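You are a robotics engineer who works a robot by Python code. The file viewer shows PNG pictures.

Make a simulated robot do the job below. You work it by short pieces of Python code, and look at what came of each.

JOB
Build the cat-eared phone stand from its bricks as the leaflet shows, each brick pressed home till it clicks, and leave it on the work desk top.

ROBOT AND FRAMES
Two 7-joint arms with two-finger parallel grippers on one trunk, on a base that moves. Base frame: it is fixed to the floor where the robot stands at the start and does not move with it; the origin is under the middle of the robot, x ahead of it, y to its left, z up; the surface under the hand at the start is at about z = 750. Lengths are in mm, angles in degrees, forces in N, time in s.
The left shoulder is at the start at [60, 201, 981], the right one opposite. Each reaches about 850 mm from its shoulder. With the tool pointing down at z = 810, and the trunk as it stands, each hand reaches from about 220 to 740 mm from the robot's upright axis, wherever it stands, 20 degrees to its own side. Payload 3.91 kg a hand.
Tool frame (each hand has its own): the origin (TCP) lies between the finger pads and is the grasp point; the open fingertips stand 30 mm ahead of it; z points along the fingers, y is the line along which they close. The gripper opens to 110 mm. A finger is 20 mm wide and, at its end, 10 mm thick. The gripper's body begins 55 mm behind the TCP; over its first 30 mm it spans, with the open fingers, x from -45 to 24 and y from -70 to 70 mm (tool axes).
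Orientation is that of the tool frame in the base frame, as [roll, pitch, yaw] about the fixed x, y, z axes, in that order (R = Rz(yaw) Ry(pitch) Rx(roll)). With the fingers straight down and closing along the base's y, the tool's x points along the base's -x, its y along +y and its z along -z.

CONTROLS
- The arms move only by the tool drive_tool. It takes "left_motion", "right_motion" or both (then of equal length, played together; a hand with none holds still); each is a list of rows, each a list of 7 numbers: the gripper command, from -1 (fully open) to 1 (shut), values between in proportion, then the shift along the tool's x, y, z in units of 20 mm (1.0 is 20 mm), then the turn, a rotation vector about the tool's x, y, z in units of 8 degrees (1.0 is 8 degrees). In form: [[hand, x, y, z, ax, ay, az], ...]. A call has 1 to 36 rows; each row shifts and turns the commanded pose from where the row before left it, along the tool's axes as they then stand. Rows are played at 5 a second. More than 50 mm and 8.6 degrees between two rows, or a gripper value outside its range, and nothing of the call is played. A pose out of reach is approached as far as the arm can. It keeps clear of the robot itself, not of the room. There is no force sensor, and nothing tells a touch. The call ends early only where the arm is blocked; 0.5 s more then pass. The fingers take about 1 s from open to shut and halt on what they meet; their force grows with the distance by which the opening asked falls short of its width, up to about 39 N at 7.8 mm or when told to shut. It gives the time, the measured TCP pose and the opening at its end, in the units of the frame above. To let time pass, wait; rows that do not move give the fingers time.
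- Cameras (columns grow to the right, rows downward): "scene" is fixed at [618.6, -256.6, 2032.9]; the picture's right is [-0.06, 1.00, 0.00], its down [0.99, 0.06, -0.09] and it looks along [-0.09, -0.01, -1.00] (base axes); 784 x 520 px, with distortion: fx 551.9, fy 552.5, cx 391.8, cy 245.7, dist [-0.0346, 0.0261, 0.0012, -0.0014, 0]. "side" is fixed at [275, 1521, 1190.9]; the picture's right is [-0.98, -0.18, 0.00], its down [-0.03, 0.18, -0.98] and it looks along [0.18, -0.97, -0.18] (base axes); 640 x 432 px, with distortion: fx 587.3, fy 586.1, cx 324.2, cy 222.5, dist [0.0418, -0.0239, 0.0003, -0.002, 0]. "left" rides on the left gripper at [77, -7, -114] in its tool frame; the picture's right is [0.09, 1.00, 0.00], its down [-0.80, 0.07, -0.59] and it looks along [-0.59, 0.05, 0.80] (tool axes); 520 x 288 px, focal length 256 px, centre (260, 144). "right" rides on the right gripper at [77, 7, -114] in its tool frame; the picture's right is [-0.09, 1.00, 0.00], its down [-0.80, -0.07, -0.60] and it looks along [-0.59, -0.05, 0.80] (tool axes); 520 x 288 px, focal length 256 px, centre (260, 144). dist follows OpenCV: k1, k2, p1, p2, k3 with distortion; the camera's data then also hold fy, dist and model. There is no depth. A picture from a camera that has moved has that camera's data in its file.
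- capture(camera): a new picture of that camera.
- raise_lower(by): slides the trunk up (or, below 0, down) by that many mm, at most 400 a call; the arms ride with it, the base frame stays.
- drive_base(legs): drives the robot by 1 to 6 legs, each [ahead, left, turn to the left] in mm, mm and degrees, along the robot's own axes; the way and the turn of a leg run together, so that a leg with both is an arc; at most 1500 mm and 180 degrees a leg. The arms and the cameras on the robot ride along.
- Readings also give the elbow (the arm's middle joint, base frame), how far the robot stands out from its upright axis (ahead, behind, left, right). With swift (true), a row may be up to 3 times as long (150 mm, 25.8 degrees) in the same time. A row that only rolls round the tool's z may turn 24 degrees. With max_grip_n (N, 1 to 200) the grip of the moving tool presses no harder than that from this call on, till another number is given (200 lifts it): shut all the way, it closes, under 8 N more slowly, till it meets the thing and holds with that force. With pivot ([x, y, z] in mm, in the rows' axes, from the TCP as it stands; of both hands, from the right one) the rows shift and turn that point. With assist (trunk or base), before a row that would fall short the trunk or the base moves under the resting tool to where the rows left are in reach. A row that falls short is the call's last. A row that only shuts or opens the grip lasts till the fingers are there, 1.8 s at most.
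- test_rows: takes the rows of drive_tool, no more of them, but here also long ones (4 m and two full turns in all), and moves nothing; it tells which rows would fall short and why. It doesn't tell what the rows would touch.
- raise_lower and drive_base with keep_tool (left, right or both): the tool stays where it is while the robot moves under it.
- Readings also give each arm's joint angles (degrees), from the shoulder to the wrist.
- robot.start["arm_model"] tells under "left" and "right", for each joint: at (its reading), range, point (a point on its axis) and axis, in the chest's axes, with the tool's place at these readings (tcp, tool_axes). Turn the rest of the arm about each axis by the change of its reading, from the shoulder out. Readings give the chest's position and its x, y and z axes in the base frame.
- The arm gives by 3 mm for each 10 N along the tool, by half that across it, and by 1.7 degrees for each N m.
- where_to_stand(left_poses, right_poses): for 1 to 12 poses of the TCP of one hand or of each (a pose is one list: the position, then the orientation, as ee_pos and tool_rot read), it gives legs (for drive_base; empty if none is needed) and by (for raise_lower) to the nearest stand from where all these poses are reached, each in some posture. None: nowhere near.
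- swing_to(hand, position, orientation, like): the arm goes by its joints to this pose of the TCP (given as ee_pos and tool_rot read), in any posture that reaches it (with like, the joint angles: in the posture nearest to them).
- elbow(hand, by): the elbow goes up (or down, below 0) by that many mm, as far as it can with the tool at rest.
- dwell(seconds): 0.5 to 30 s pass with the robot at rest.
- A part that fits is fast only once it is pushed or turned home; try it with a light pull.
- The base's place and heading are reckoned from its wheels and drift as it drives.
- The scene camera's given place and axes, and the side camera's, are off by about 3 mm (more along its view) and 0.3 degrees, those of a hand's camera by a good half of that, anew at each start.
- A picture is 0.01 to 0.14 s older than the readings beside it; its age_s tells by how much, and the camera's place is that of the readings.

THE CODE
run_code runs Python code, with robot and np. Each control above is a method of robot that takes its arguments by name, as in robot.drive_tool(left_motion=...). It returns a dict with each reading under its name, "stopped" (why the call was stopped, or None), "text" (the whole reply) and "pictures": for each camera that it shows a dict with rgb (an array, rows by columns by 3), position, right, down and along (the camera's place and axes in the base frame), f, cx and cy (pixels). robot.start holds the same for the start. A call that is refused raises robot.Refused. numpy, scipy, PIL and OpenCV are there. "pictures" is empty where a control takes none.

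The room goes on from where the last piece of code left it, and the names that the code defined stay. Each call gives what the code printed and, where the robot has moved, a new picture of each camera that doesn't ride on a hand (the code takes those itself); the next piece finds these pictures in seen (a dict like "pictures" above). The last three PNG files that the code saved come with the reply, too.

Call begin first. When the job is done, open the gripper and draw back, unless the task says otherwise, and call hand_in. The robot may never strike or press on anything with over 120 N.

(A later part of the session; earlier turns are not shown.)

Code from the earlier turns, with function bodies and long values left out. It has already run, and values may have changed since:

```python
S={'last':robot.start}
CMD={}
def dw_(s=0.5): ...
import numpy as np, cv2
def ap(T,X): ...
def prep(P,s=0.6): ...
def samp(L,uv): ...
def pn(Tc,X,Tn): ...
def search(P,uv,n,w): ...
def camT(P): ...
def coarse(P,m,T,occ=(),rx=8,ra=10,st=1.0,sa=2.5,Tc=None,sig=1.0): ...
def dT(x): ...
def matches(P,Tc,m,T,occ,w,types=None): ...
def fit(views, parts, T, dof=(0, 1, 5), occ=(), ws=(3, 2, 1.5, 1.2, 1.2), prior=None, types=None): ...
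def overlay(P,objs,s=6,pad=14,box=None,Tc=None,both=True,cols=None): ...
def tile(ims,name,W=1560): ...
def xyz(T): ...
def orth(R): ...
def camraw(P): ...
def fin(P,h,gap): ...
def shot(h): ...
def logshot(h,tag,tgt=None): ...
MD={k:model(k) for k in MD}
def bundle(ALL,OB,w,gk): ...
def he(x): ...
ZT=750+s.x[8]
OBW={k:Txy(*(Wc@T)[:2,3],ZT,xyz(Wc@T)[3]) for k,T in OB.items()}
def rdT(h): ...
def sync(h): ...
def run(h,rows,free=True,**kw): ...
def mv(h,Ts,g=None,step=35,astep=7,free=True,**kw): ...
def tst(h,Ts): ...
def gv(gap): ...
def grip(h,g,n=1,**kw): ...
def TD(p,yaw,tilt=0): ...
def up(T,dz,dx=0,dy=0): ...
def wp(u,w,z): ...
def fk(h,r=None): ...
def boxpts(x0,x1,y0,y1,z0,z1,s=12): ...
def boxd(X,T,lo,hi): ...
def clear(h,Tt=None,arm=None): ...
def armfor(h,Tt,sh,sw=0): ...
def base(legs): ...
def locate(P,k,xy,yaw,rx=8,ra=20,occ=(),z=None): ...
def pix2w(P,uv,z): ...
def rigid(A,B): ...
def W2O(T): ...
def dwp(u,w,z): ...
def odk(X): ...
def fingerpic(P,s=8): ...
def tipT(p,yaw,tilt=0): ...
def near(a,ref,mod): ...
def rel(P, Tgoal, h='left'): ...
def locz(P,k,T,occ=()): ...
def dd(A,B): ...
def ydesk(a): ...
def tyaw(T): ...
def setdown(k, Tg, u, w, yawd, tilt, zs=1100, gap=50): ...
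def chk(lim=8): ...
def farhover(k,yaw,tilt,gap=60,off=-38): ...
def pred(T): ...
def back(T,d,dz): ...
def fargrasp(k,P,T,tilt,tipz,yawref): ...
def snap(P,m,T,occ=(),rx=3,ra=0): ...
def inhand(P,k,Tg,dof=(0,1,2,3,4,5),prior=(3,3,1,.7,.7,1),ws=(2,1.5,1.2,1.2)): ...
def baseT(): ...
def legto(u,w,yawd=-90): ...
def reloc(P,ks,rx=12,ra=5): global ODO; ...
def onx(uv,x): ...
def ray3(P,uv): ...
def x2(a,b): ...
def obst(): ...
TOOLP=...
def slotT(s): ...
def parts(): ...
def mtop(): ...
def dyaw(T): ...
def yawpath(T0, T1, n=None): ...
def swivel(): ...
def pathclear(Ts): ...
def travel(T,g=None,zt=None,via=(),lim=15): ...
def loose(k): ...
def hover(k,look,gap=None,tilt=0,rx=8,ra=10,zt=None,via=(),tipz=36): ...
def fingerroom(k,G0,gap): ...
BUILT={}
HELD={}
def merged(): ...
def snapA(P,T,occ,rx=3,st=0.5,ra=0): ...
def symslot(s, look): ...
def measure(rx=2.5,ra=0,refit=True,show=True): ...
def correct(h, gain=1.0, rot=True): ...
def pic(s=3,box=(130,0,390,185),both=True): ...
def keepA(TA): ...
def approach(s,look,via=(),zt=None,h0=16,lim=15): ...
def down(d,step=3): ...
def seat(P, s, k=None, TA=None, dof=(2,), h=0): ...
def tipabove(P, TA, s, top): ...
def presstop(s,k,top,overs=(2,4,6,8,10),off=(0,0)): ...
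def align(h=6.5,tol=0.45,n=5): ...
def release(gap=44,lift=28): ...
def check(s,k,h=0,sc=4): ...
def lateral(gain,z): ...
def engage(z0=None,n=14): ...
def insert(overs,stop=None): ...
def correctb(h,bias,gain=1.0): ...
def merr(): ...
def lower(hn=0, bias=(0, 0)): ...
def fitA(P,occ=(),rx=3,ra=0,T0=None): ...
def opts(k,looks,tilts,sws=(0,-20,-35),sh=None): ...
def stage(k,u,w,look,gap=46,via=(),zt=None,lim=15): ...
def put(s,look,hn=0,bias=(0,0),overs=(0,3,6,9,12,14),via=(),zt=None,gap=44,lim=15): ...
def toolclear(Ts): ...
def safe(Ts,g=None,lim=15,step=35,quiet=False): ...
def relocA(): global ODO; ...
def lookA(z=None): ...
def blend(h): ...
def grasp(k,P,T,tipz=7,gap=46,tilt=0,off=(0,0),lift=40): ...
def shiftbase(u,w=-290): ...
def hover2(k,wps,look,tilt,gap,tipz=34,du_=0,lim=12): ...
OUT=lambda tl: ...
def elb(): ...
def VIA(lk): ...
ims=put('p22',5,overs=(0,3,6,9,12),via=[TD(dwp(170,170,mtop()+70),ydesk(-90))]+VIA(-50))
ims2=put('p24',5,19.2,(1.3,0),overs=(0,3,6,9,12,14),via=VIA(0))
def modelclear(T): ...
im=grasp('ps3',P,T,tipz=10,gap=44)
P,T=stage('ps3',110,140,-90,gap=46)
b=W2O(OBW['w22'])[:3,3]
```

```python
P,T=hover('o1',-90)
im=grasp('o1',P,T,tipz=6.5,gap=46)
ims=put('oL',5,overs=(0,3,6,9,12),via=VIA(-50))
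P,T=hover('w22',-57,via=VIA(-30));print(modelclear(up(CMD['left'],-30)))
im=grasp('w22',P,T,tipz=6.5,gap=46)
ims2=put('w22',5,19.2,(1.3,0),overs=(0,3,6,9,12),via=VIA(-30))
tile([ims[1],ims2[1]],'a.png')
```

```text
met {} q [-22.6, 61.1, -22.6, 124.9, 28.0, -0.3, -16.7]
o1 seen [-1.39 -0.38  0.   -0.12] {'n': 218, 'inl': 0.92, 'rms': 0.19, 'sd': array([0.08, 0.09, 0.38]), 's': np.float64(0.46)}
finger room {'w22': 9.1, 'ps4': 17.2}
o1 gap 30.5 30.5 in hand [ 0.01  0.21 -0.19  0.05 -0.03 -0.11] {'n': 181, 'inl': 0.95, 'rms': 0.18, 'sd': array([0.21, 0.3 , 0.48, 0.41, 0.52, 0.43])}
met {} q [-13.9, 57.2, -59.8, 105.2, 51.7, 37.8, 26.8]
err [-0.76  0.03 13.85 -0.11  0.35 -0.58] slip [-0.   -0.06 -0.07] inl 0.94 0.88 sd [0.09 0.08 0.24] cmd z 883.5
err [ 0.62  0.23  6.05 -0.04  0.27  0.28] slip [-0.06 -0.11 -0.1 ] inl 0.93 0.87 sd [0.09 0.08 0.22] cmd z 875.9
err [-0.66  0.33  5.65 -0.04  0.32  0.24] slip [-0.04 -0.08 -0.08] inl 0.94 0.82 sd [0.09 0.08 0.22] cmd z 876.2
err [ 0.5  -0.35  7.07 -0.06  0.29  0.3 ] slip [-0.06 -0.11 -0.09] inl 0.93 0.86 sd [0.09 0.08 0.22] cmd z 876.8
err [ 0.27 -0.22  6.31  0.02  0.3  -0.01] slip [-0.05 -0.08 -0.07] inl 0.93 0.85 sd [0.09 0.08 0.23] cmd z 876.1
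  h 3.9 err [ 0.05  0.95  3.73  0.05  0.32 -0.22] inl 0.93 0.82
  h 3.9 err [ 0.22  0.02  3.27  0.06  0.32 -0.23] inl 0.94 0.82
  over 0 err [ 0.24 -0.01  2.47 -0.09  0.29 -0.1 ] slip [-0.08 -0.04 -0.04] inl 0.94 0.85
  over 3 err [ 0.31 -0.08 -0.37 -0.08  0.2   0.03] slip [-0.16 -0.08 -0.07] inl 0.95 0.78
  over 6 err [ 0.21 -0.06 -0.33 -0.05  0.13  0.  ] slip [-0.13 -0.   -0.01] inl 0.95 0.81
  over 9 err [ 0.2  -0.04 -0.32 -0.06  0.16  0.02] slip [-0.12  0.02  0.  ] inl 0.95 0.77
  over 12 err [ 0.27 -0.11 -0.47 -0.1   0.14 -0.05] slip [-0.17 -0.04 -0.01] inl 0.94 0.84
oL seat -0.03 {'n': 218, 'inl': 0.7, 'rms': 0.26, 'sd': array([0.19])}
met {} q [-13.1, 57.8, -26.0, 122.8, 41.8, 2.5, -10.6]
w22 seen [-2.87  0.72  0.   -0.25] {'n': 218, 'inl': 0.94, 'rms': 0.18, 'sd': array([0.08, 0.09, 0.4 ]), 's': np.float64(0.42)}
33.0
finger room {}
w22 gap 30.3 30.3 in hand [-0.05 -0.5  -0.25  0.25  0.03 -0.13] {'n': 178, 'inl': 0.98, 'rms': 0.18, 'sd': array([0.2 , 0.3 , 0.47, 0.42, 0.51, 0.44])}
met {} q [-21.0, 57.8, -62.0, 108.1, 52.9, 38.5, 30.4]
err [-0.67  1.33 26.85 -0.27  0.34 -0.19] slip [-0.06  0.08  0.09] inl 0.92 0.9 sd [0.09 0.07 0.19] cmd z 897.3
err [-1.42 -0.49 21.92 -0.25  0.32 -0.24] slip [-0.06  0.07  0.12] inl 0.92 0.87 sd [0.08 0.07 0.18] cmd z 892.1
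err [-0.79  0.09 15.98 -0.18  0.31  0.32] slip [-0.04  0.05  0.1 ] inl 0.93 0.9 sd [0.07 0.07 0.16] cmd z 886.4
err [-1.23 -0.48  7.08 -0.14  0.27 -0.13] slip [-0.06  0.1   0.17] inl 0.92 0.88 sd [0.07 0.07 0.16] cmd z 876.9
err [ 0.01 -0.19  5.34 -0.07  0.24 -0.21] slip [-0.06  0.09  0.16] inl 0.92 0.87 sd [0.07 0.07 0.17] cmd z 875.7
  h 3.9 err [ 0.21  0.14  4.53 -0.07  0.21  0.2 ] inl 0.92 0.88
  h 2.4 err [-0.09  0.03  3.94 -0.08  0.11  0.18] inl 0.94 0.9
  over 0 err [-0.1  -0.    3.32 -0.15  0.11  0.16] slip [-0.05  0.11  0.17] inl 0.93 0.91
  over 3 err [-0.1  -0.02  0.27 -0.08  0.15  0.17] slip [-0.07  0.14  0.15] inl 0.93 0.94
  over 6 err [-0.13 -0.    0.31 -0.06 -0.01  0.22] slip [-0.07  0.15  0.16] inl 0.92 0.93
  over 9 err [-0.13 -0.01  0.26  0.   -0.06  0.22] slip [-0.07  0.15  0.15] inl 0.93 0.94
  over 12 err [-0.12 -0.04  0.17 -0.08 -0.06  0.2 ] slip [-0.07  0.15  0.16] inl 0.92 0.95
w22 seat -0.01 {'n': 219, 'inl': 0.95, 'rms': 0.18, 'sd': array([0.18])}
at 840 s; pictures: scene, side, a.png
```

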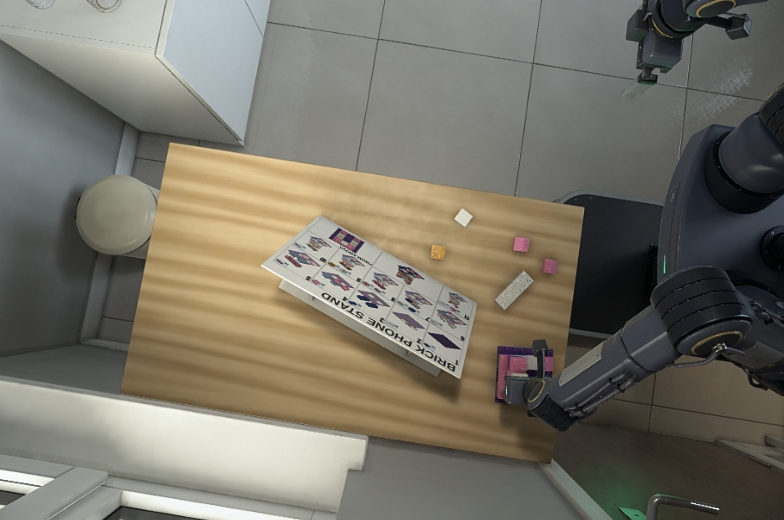

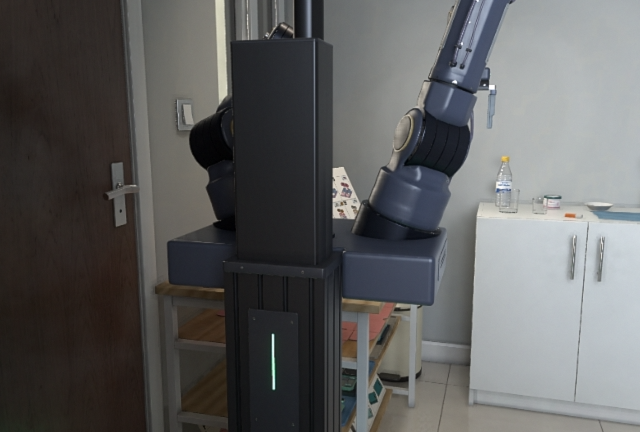

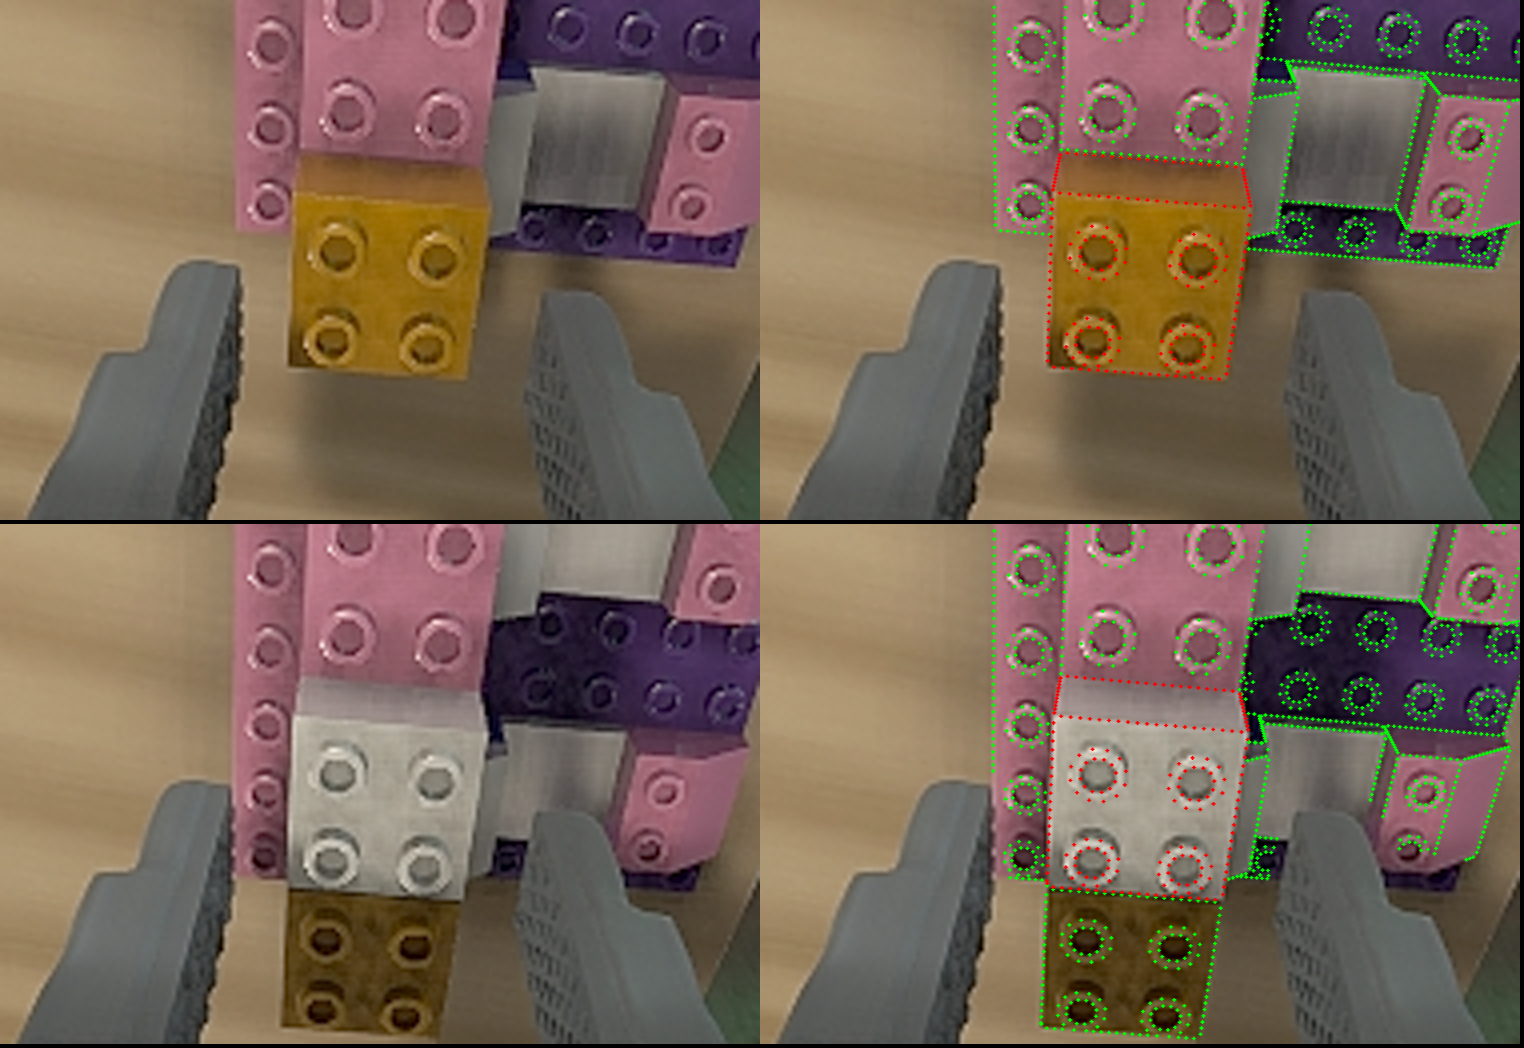

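```python
P,T=hover('o2',-90,via=VIA(-50)+[TD(dwp(165,170,mtop()+70),ydesk(-90))])
im=grasp('o2',P,T,tipz=6.5,gap=46)
ims=put('oR',5,19.2,(1.3,0),overs=(0,3,6,9,12),via=[TD(dwp(165,170,mtop()+70),ydesk(-90))]+VIA(-50))
P,T=hover('w26',-37,via=VIA(-20));print(modelclear(up(CMD['left'],-30)))
im=grasp('w26',P,T,tipz=6.5,gap=46)
tile([ims[1],im],'a.png')
approach('w26',5,via=VIA(-20),zt=mtop()+75,h0=14);lower();engage();log=insert((0,3,6,9,12,14))
tile([ims[1],pic()],'a.png')
```

```text
met {'leaf': ('tool', 43)} q [-23.3, 86.0, -40.9, 52.3, 27.4, 53.2, -1.1]
o2 seen [-0.4   1.35  0.   -0.3 ] {'n': 219, 'inl': 0.83, 'rms': 0.26, 'sd': array([0.09, 0.09, 0.43]), 's': np.float64(0.49)}
finger room {}
o2 gap 30.5 30.5 in hand [ 0.23  0.02 -1.24 -0.05  0.25 -0.35] {'n': 181, 'inl': 0.93, 'rms': 0.22, 'sd': array([0.33, 0.23, 0.51, 0.56, 0.43, 0.44])}
met {} q [-26.0, 59.2, -62.3, 109.3, 53.7, 38.9, 34.1]
err [-0.65 -0.67 27.7   0.09 -0.03 -0.68] slip [ 0.17 -0.07  0.05] inl 0.91 0.84 sd [0.07 0.08 0.21] cmd z 898.5
err [ 0.08 -0.15 21.39  0.29 -0.08  0.33] slip [ 0.19 -0.04  0.04] inl 0.9 0.81 sd [0.07 0.08 0.21] cmd z 892.5
err [-0.62 -0.03 22.11  0.25 -0.08  0.31] slip [ 0.19 -0.03  0.05] inl 0.9 0.85 sd [0.07 0.09 0.21] cmd z 892.8
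err [-1.09  0.3  21.77  0.24 -0.1  -0.22] slip [ 0.17 -0.03  0.04] inl 0.91 0.85 sd [0.08 0.09 0.21] cmd z 892.4
err [-0.33  0.4  15.63  0.3  -0.13 -0.14] slip [ 0.15 -0.04  0.04] inl 0.91 0.82 sd [0.07 0.09 0.2 ] cmd z 886.8
err [ 0.05 -0.47  7.15  0.27 -0.21 -0.13] slip [0.12 0.01 0.12] inl 0.9 0.82 sd [0.07 0.09 0.21] cmd z 877.7
err [-1.13 -0.39  5.4   0.28 -0.2  -0.19] slip [0.19 0.02 0.13] inl 0.92 0.86 sd [0.07 0.09 0.21] cmd z 876.3
  h 3.9 err [-0.42 -0.19  3.86 -0.16 -0.23  0.38] inl 0.91 0.88
  over 0 err [ 0.05  0.04  2.86 -0.24 -0.32  0.17] slip [0.17 0.02 0.1 ] inl 0.92 0.87
  over 3 err [ 0.28  0.03 -0.13 -0.19 -0.56  0.11] slip [-0.03 -0.02  0.06] inl 0.94 0.82
  over 6 err [ 0.32  0.   -0.24 -0.18 -0.39  0.15] slip [-0.04 -0.02  0.03] inl 0.92 0.82
  over 9 err [ 0.28  0.02 -0.35 -0.04 -0.27  0.09] slip [-0.03 -0.03  0.01] inl 0.93 0.82
  over 12 err [ 0.26  0.02 -0.35 -0.07 -0.28  0.13] slip [-0.01 -0.02  0.01] inl 0.92 0.84
oR seat 0.12 {'n': 218, 'inl': 0.76, 'rms': 0.32, 'sd': array([0.24])}
met {} q [-32.9, 70.8, -41.1, 104.8, 51.8, 24.5, 17.6]
w26 seen [-2.03 -0.11  0.   -0.  ] {'n': 488, 'inl': 0.84, 'rms': 0.3, 'sd': array([0.07, 0.06, 0.11]), 's': np.float64(0.48)}
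83.9
finger room {}
w26 gap 30.5 30.5 in hand [ 0.37 -0.09  0.06  0.01  0.08  0.03] {'n': 365, 'inl': 0.97, 'rms': 0.18, 'sd': array([0.16, 0.16, 0.23, 0.42, 0.26, 0.12])}
met {} q [-21.6, 57.3, -62.7, 108.3, 52.2, 39.2, 31.2]
err [ 0.46  2.1  12.25 -0.08  0.24 -0.13] slip [-0.05 -0.04 -0.04] inl 0.94 0.98 sd [0.11 0.09 0.28] cmd z 902.4
err [-0.72 -0.96  5.49  0.04  0.2  -0.1 ] slip [ 0.   -0.01 -0.06] inl 0.92 0.96 sd [0.1  0.1  0.27] cmd z 896.4
err [ 0.05 -0.66  6.91 -0.04  0.2  -0.11] slip [-0.05 -0.03 -0.03] inl 0.94 0.96 sd [0.1  0.09 0.26] cmd z 897.2
err [-0.06 -0.62  7.   -0.04  0.21 -0.1 ] slip [-0.04 -0.02 -0.04] inl 0.94 0.96 sd [0.1  0.09 0.26] cmd z 896.6
err [-0.59  0.36  5.58 -0.07  0.23 -0.13] slip [-0.02 -0.02 -0.05] inl 0.93 0.96 sd [0.1  0.09 0.26] cmd z 895.9
err [ 0.08 -0.42  6.03 -0.09  0.27 -0.14] slip [-0.05 -0.01 -0.01] inl 0.94 0.96 sd [0.1  0.09 0.26] cmd z 896.6
  h 3.9 err [ 0.03 -0.23  5.07 -0.09  0.22 -0.11] inl 0.94 0.97
  h 2.4 err [-0.21  0.06  4.   -0.11  0.13 -0.08] inl 0.93 0.96
  over 0 err [-0.21  0.05  4.01 -0.16  0.16 -0.07] slip [-0.03 -0.02 -0.02] inl 0.93 0.96
  over 3 err [-0.23  0.07  3.77 -0.16  0.15 -0.06] slip [-0.03 -0.01 -0.03] inl 0.93 0.96
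  over 6 err [-0.19 -0.01  3.23 -0.15  0.08 -0.05] slip [-0.02  0.   -0.03] inl 0.92 0.96
  over 9 err [-0.16 -0.03  2.98 -0.18  0.08 -0.07] slip [-0.01  0.   -0.05] inl 0.92 0.96
  over 12 err [-0.17 -0.06  0.2  -0.12  0.06 -0.08] slip [-0.   -0.02 -0.  ] inl 0.93 0.96
  over 14 err [-0.18 -0.05  0.23 -0.14  0.05 -0.05] slip [-0.   -0.01  0.01] inl 0.93 0.96
at 895 s; pictures: scene, side, a.png
```

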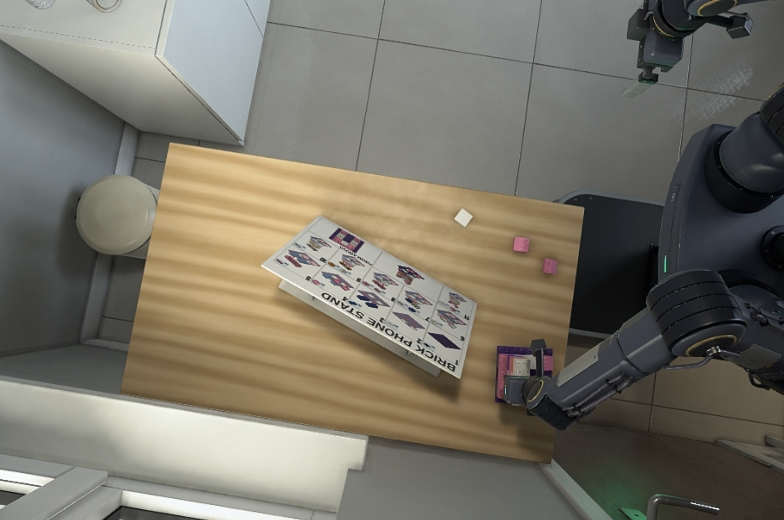

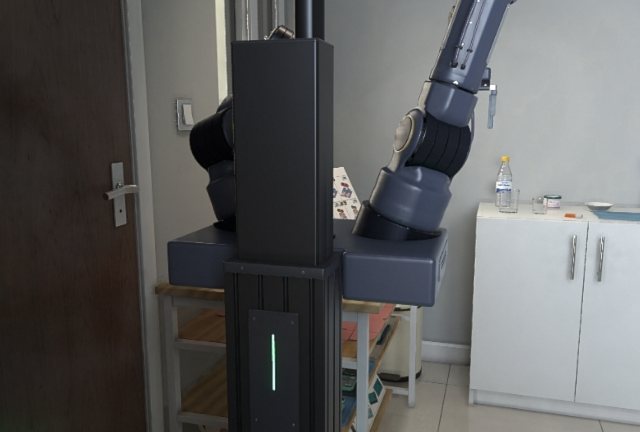

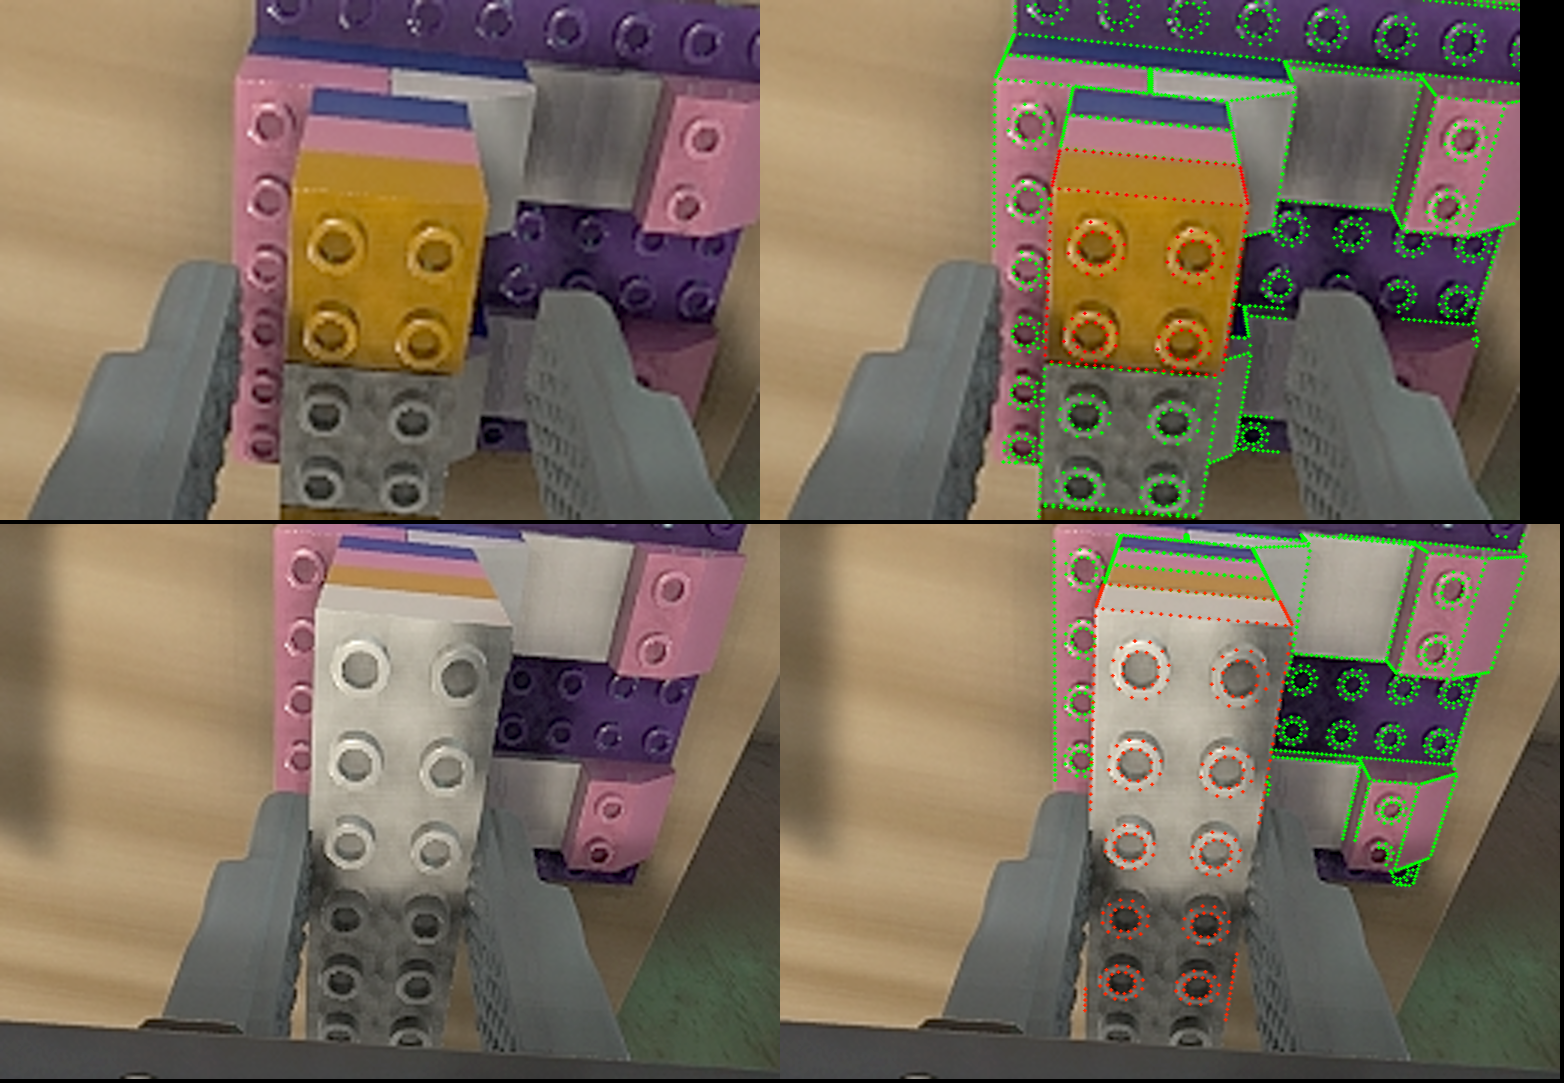

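```python
insert((17,))
z0=HELD['z0'];mv('left',up(CMD['left'],z0-CMD['left'][2,3]),step=4,free=False);e0=measure();zA=HELD['TA'][2,3]
mv('left',up(CMD['left'],6),step=2,free=False);dw_()
P=shot('left');mo=dict(MD['26']);mo['eps']=-1.0
TA,ia=fitA(P,[(mo,P['Tt']@HELD['Th'])],T0=up(W2O(OBW['P']),6))
print('plate rose by',(TA[2,3]-zA).round(2),'brick vs build',dd(TA@HELD['l'],P['Tt']@HELD['Thn']),ia['inl'],S['last']['left_finger_gap'])
HELD.update(P=P,TA=TA,Tb=P['Tt']@HELD['Thn']);im=pic()
mv('left',up(CMD['left'],-7),step=2,free=False);measure()
release();im2=check('w26','w26');BUILT['w26']='w26'
tile([im,im2],'a.png')
```

```text
over 17 err [-0.18 -0.08  0.34 -0.28  0.05 -0.06] slip [ 0.01 -0.03  0.08] inl 0.93 0.95
err [-0.03 -0.24  0.   -0.02  0.03 -0.11] slip [ 0.05 -0.    0.39] inl 0.93 0.97 sd [0.09 0.09 0.26] cmd z 890.6
plate rose by 6.98 brick vs build [-0.06 -0.14  0.29 -0.12  0.05 -0.13] 0.92 30.5
err [-0.09 -0.19  0.09 -0.09 -0.01 -0.09] slip [ 0.05 -0.01  0.38] inl 0.93 0.95 sd [0.09 0.09 0.26] cmd z 889.6
w26 seat -0.06 {'n': 488, 'inl': 0.93, 'rms': 0.23, 'sd': array([0.14])}
at 901 s; pictures: scene, side, a.png
```

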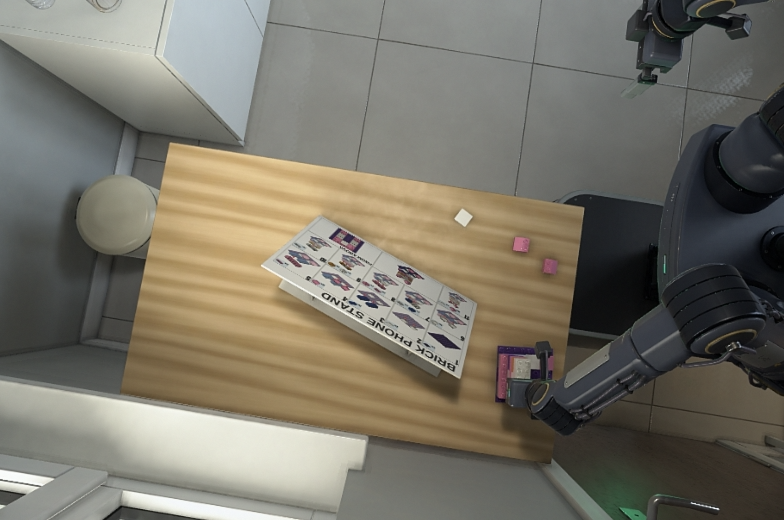

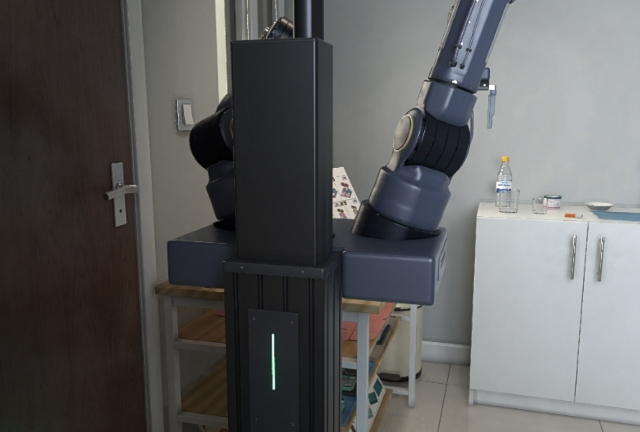

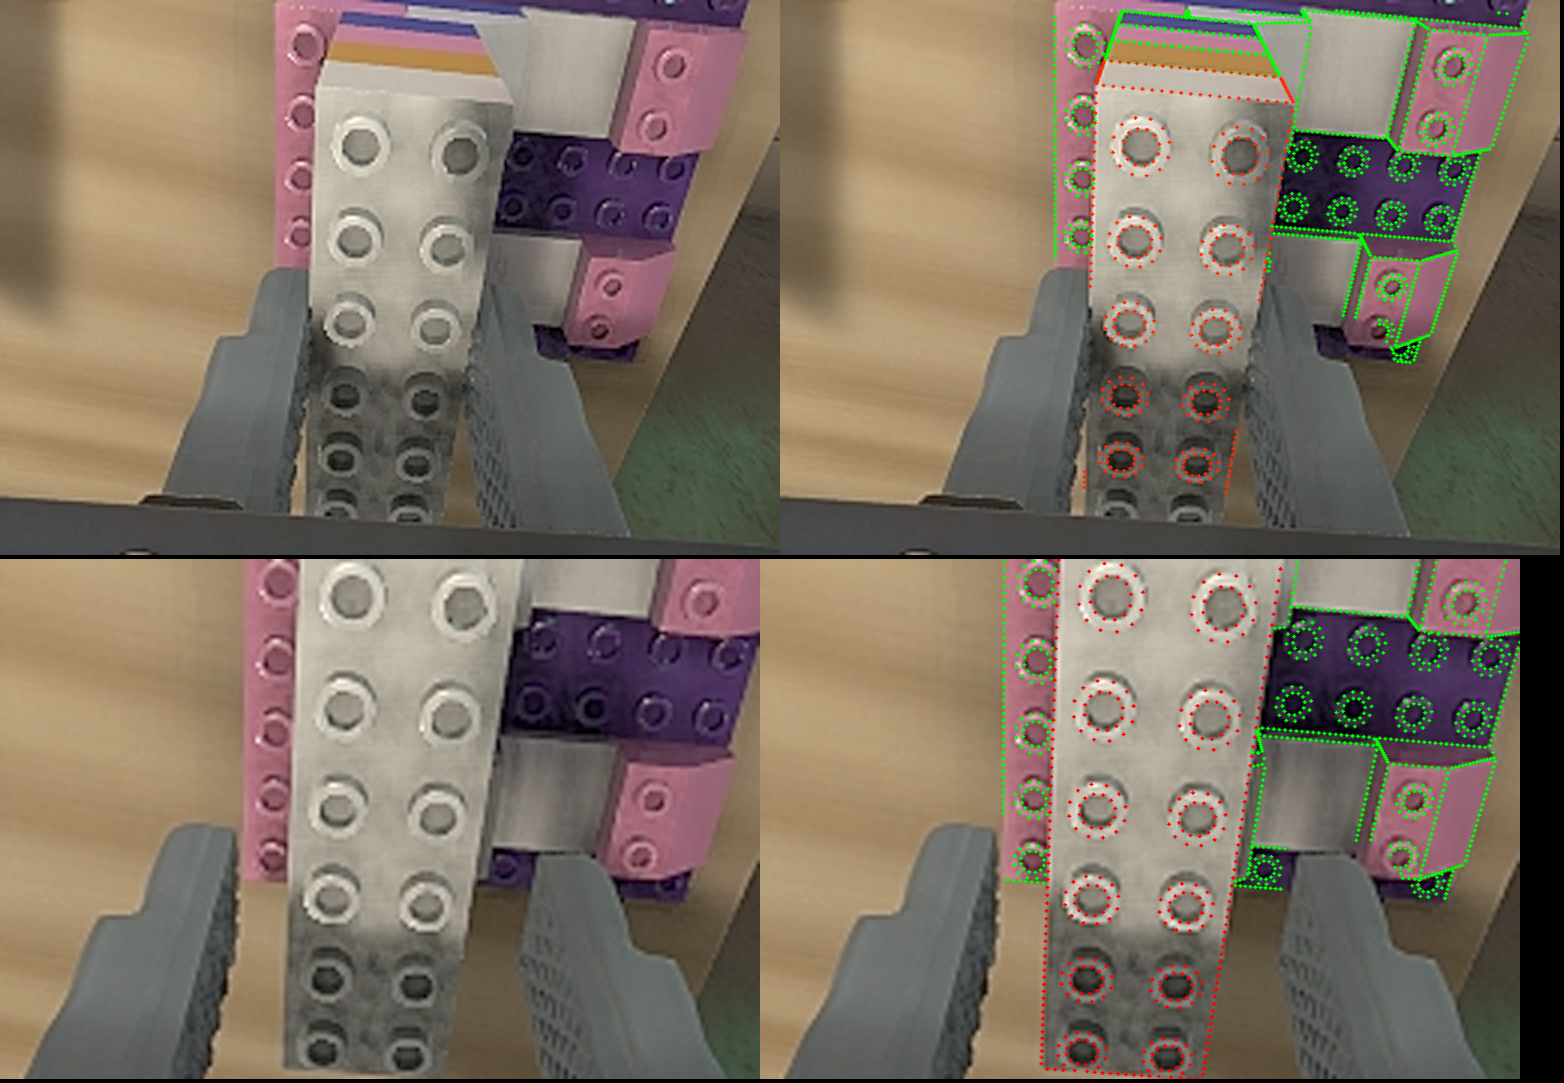

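```python
P,T=hover('t1',-119,via=VIA(-50)+[TD(dwp(150,170,mtop()+70),ydesk(-100))])
im=grasp('t1',P,T,tipz=2.0,gap=44)
approach('tT',5,via=[TD(dwp(150,170,mtop()+70),ydesk(-100))]+VIA(-50),h0=14);lower();engage();log=insert((0,2,4,6,9))
im1=pic();release()
presstop('tT','t1',6.4,overs=(3,7,11))
grip('left',gv(70));im2=check('tT','t1');BUILT['tT']='t1'
tile([im1,im2],'a.png')
```

```text
met {} q [-32.7, 84.9, -33.6, 60.6, 21.3, 47.5, -19.5]
t1 seen [-0.29 -1.24  0.    0.22] {'n': 105, 'inl': 1.0, 'rms': 0.13, 'sd': array([0.11, 0.11, 0.5 ]), 's': np.float64(0.51)}
finger room {}
t1 gap 31.0 31.0 in hand [ 1.32 -0.03  0.16 -0.16 -0.12 -0.55] {'n': 70, 'inl': 0.99, 'rms': 0.18, 'sd': array([0.38, 0.27, 0.69, 0.67, 0.58, 0.61])}
met {} q [-23.6, 56.5, -64.8, 107.9, 50.2, 41.3, 33.1]
err [-1.61 -0.12 12.51  0.27  0.06 -0.91] slip [0.1  0.   0.07] inl 0.92 0.94 sd [0.09 0.07 0.19] cmd z 916.9
err [0.43 0.12 6.57 0.36 0.03 0.15] slip [0.08 0.03 0.09] inl 0.94 0.99 sd [0.09 0.07 0.18] cmd z 910.7
  h 3.9 err [0.86 0.3  4.1  0.3  0.06 0.09] inl 0.93 0.92
  h 3.9 err [0.1  0.08 3.62 0.33 0.07 0.06] inl 0.95 0.94
  over 0 err [ 0.06  0.09  2.95  0.25 -0.01  0.19] slip [0.08 0.04 0.09] inl 0.94 0.94
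  over 2 err [ 0.07  0.07  2.53  0.25 -0.01  0.21] slip [0.08 0.04 0.1 ] inl 0.94 0.93
  over 4 err [ 0.06  0.06 -0.19  0.25 -0.02  0.17] slip [0.09 0.05 0.1 ] inl 0.95 0.97
  over 6 err [ 0.06  0.04 -0.22  0.23 -0.03  0.19] slip [0.08 0.07 0.1 ] inl 0.95 1.0
  over 9 err [ 0.08  0.04 -0.24  0.2  -0.05  0.15] slip [0.08 0.07 0.11] inl 0.94 1.0
tip [-0.04  0.64  5.49]
over 3 tip [ 0.07 -0.61  0.36]
over 7 tip [ 0.1  -0.57  0.3 ]
over 11 tip [ 0.09 -0.57  0.21]
tT seat 0.22 {'n': 104, 'inl': 0.98, 'rms': 0.18, 'sd': array([0.29])}
at 941 s; pictures: scene, side, a.png
```

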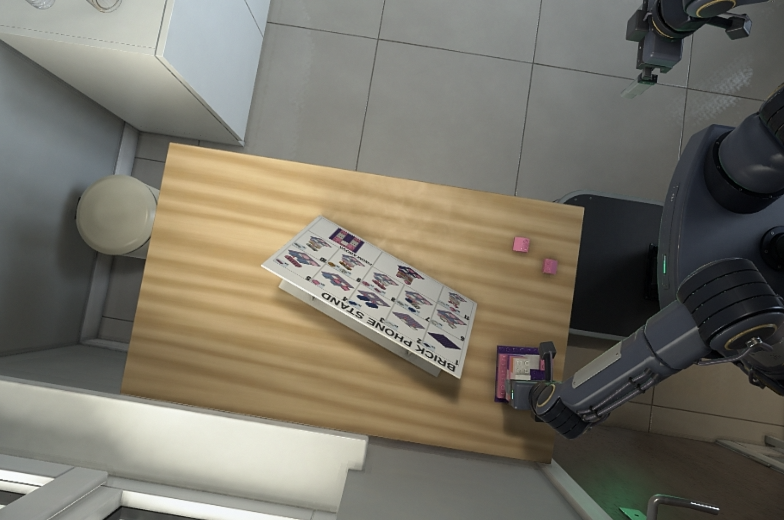

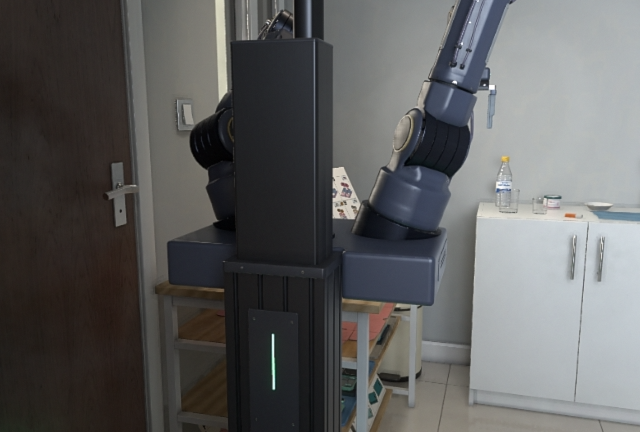

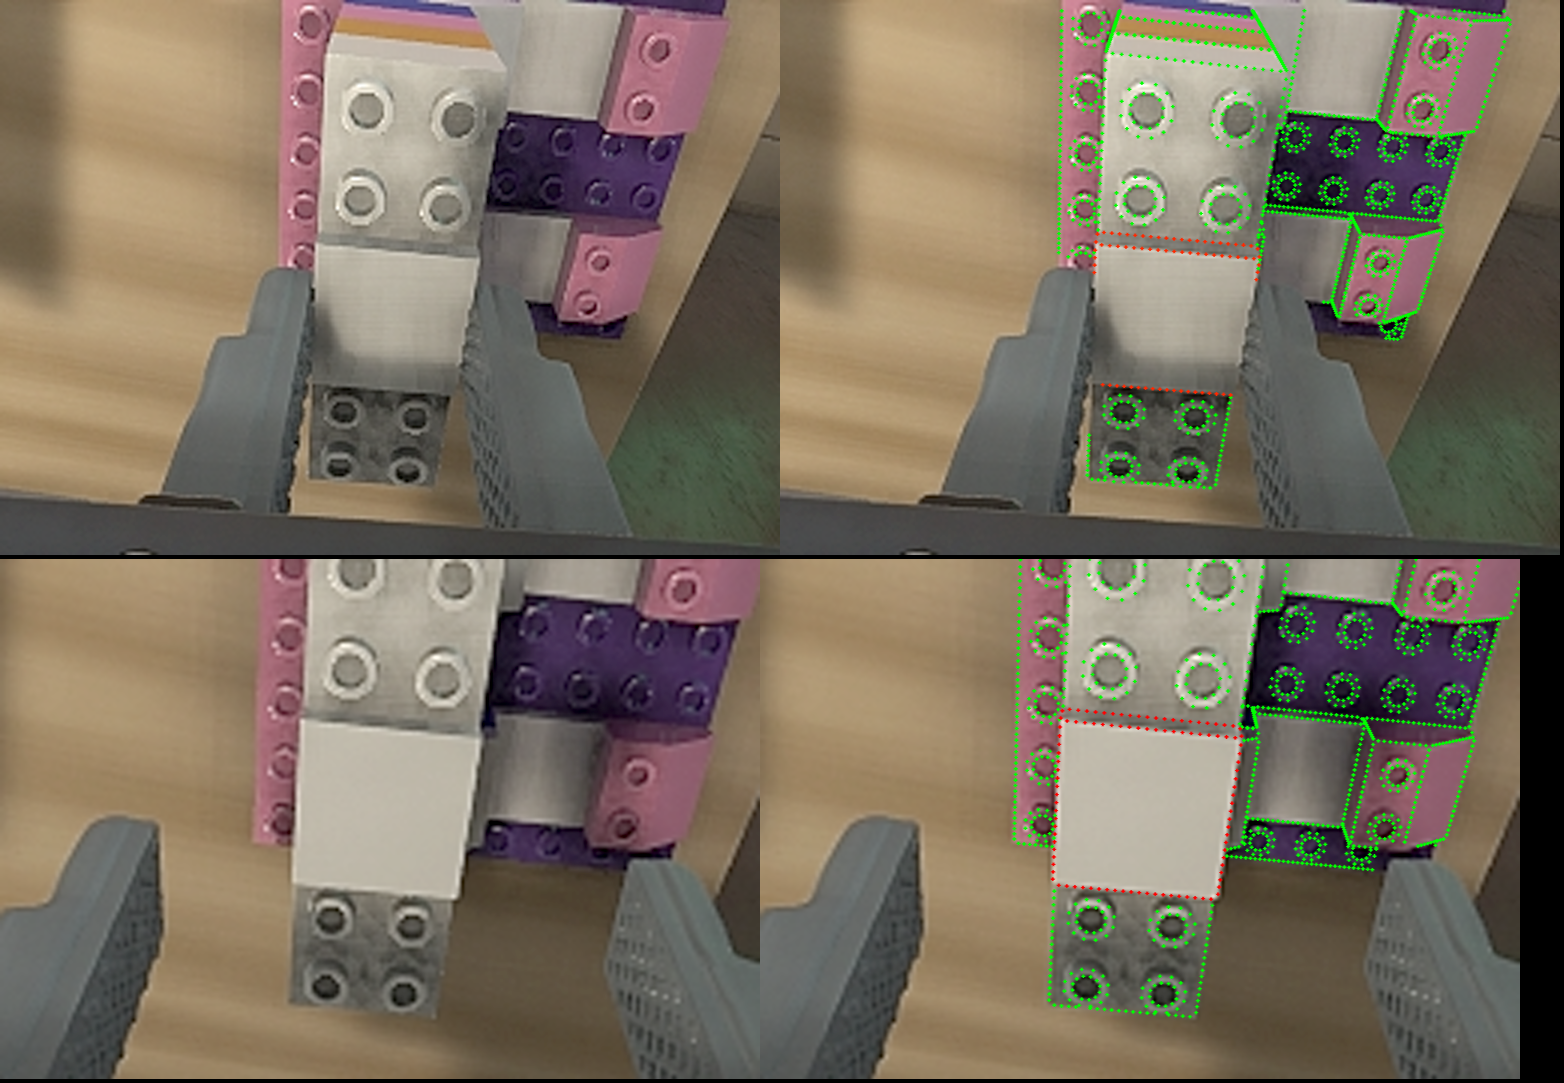

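```python
P,T=hover('ps4',-90,via=VIA(-50))
im=grasp('ps4',P,T,tipz=6.5,gap=46)
ims=put('eL',5,6.4,(-1.1,0),overs=(0,3,6,9,12),via=VIA(-50))
tile(ims[1:],'a.png')
P,T=hover('ps3',-90,via=VIA(-50))
im=grasp('ps3',P,T,tipz=6.5,gap=46)
ims2=put('eR',5,6.4,(1.1,0),overs=(0,3,6,9,12),via=VIA(-50))
tile([ims[1],ims2[1]],'a.png')
```

```text
met {} q [-36.4, 66.8, -25.5, 116.9, 35.9, 8.6, -11.5]
ps4 seen [-2.2  -0.78  0.   -1.05] {'n': 175, 'inl': 0.96, 'rms': 0.16, 'sd': array([0.09, 0.1 , 0.44]), 's': np.float64(0.41)}
finger room {}
ps4 gap 30.3 30.3 in hand [-0.35  0.06  0.17 -0.08  0.09 -0.25] {'n': 130, 'inl': 0.95, 'rms': 0.17, 'sd': array([0.32, 0.23, 0.54, 0.63, 0.58, 0.54])}
met {} q [-19.9, 55.6, -66.9, 105.6, 49.9, 43.8, 29.3]
err [ 0.34 -0.79 14.48 -0.11  0.19 -0.6 ] slip [ 0.01 -0.01  0.08] inl 0.9 0.86 sd [0.11 0.09 0.29] cmd z 923.0
err [ 0.78  0.22  9.29 -0.03  0.18 -0.05] slip [0.05 0.01 0.12] inl 0.91 0.89 sd [0.11 0.09 0.28] cmd z 917.4
err [ 1.1  -0.45  6.6  -0.02  0.22  0.14] slip [ 0.06 -0.01  0.11] inl 0.91 0.82 sd [0.11 0.09 0.28] cmd z 913.9
err [0.88 0.07 6.16 0.03 0.22 0.36] slip [ 0.03 -0.01  0.1 ] inl 0.92 0.87 sd [0.1  0.09 0.28] cmd z 913.1
  h 3.9 err [-0.28  1.24  4.06  0.1   0.17 -0.12] inl 0.93 0.87
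  h 3.9 err [ 0.4   0.02  4.16  0.08  0.23 -0.15] inl 0.91 0.86
  over 0 err [ 0.03 -0.03  3.13 -0.01  0.15 -0.17] slip [0.05 0.   0.11] inl 0.93 0.85
  over 3 err [ 0.06 -0.08  0.45  0.01  0.09 -0.14] slip [0.04 0.02 0.1 ] inl 0.91 0.87
  over 6 err [ 0.18 -0.07 -0.39 -0.07  0.14 -0.15] slip [-0.06  0.01  0.03] inl 0.91 0.87
  over 9 err [ 0.19 -0.08 -0.42 -0.07  0.14 -0.16] slip [-0.07  0.02  0.03] inl 0.92 0.86
  over 12 err [ 0.2  -0.09 -0.44 -0.08  0.15 -0.17] slip [-0.07  0.01  0.03] inl 0.91 0.88
eL seat 0.22 {'n': 152, 'inl': 0.92, 'rms': 0.24, 'sd': array([0.21])}
off target [ 0.49  2.01 -2.29] [-0.1  -0.1   0.07]
met {} q [-42.0, 73.0, -32.8, 100.0, 34.6, 24.4, -6.4]
ps3 seen [-0.42  1.07  0.   -0.19] {'n': 194, 'inl': 0.97, 'rms': 0.18, 'sd': array([0.09, 0.1 , 0.45]), 's': np.float64(0.39)}
finger room {}
ps3 gap 30.3 30.3 in hand [-1.31 -0.06 -0.24  0.05  0.08 -0.12] {'n': 153, 'inl': 0.94, 'rms': 0.19, 'sd': array([0.34, 0.24, 0.58, 0.54, 0.37, 0.53])}
off target [ 1.85 -2.95  0.45] [-0.1  0.  -0. ]
met {} q [-29.4, 57.9, -65.9, 109.2, 51.1, 42.2, 37.2]
err [-2.6  -1.03 13.93  0.35 -0.05 -0.2 ] slip [-0.14  0.    0.1 ] inl 0.91 0.91 sd [0.08 0.09 0.23] cmd z 923.1
err [-0.94  0.68  9.78  0.29 -0.08 -0.15] slip [-0.16 -0.04  0.11] inl 0.89 0.88 sd [0.07 0.08 0.22] cmd z 918.0
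err [-1.21  0.89  9.03  0.36 -0.08  0.35] slip [-0.18 -0.05  0.12] inl 0.89 0.85 sd [0.07 0.08 0.22] cmd z 917.2
err [-0.56 -0.06  8.5   0.39 -0.09  0.39] slip [-0.16 -0.01  0.1 ] inl 0.9 0.85 sd [0.07 0.08 0.22] cmd z 917.0
err [-1.26  0.06  6.45 -0.02 -0.1  -0.22] slip [-0.16 -0.02  0.09] inl 0.9 0.91 sd [0.07 0.08 0.21] cmd z 914.3
err [-0.43  0.24  5.62 -0.04 -0.07 -0.19] slip [-0.16 -0.02  0.09] inl 0.89 0.88 sd [0.07 0.08 0.21] cmd z 913.7
  h 3.9 err [-0.14 -0.11  3.57 -0.08 -0.12 -0.16] inl 0.9 0.89
  over 0 err [-0.06 -0.13  2.71 -0.16  0.   -0.16] slip [-0.13 -0.03  0.07] inl 0.9 0.86
  over 3 err [-0.02 -0.13 -0.14 -0.09 -0.11 -0.17] slip [-0.11 -0.02  0.03] inl 0.9 0.88
  over 6 err [-0.09 -0.13 -0.15 -0.13 -0.07 -0.16] slip [-0.13 -0.02  0.01] inl 0.9 0.9
  over 9 err [-0.09 -0.16 -0.17 -0.13 -0.1  -0.15] slip [-0.13 -0.03  0.03] inl 0.9 0.9
  over 12 err [-0.1  -0.14 -0.18 -0.14 -0.1  -0.15] slip [-0.14 -0.02  0.03] inl 0.9 0.9
off target [-1.34  2.22  1.59] [ 0.26 -0.   -0.32]
eR seat 0.02 {'n': 194, 'inl': 0.89, 'rms': 0.22, 'sd': array([0.23])}
at 1001 s; pictures: scene, side, a.png
```

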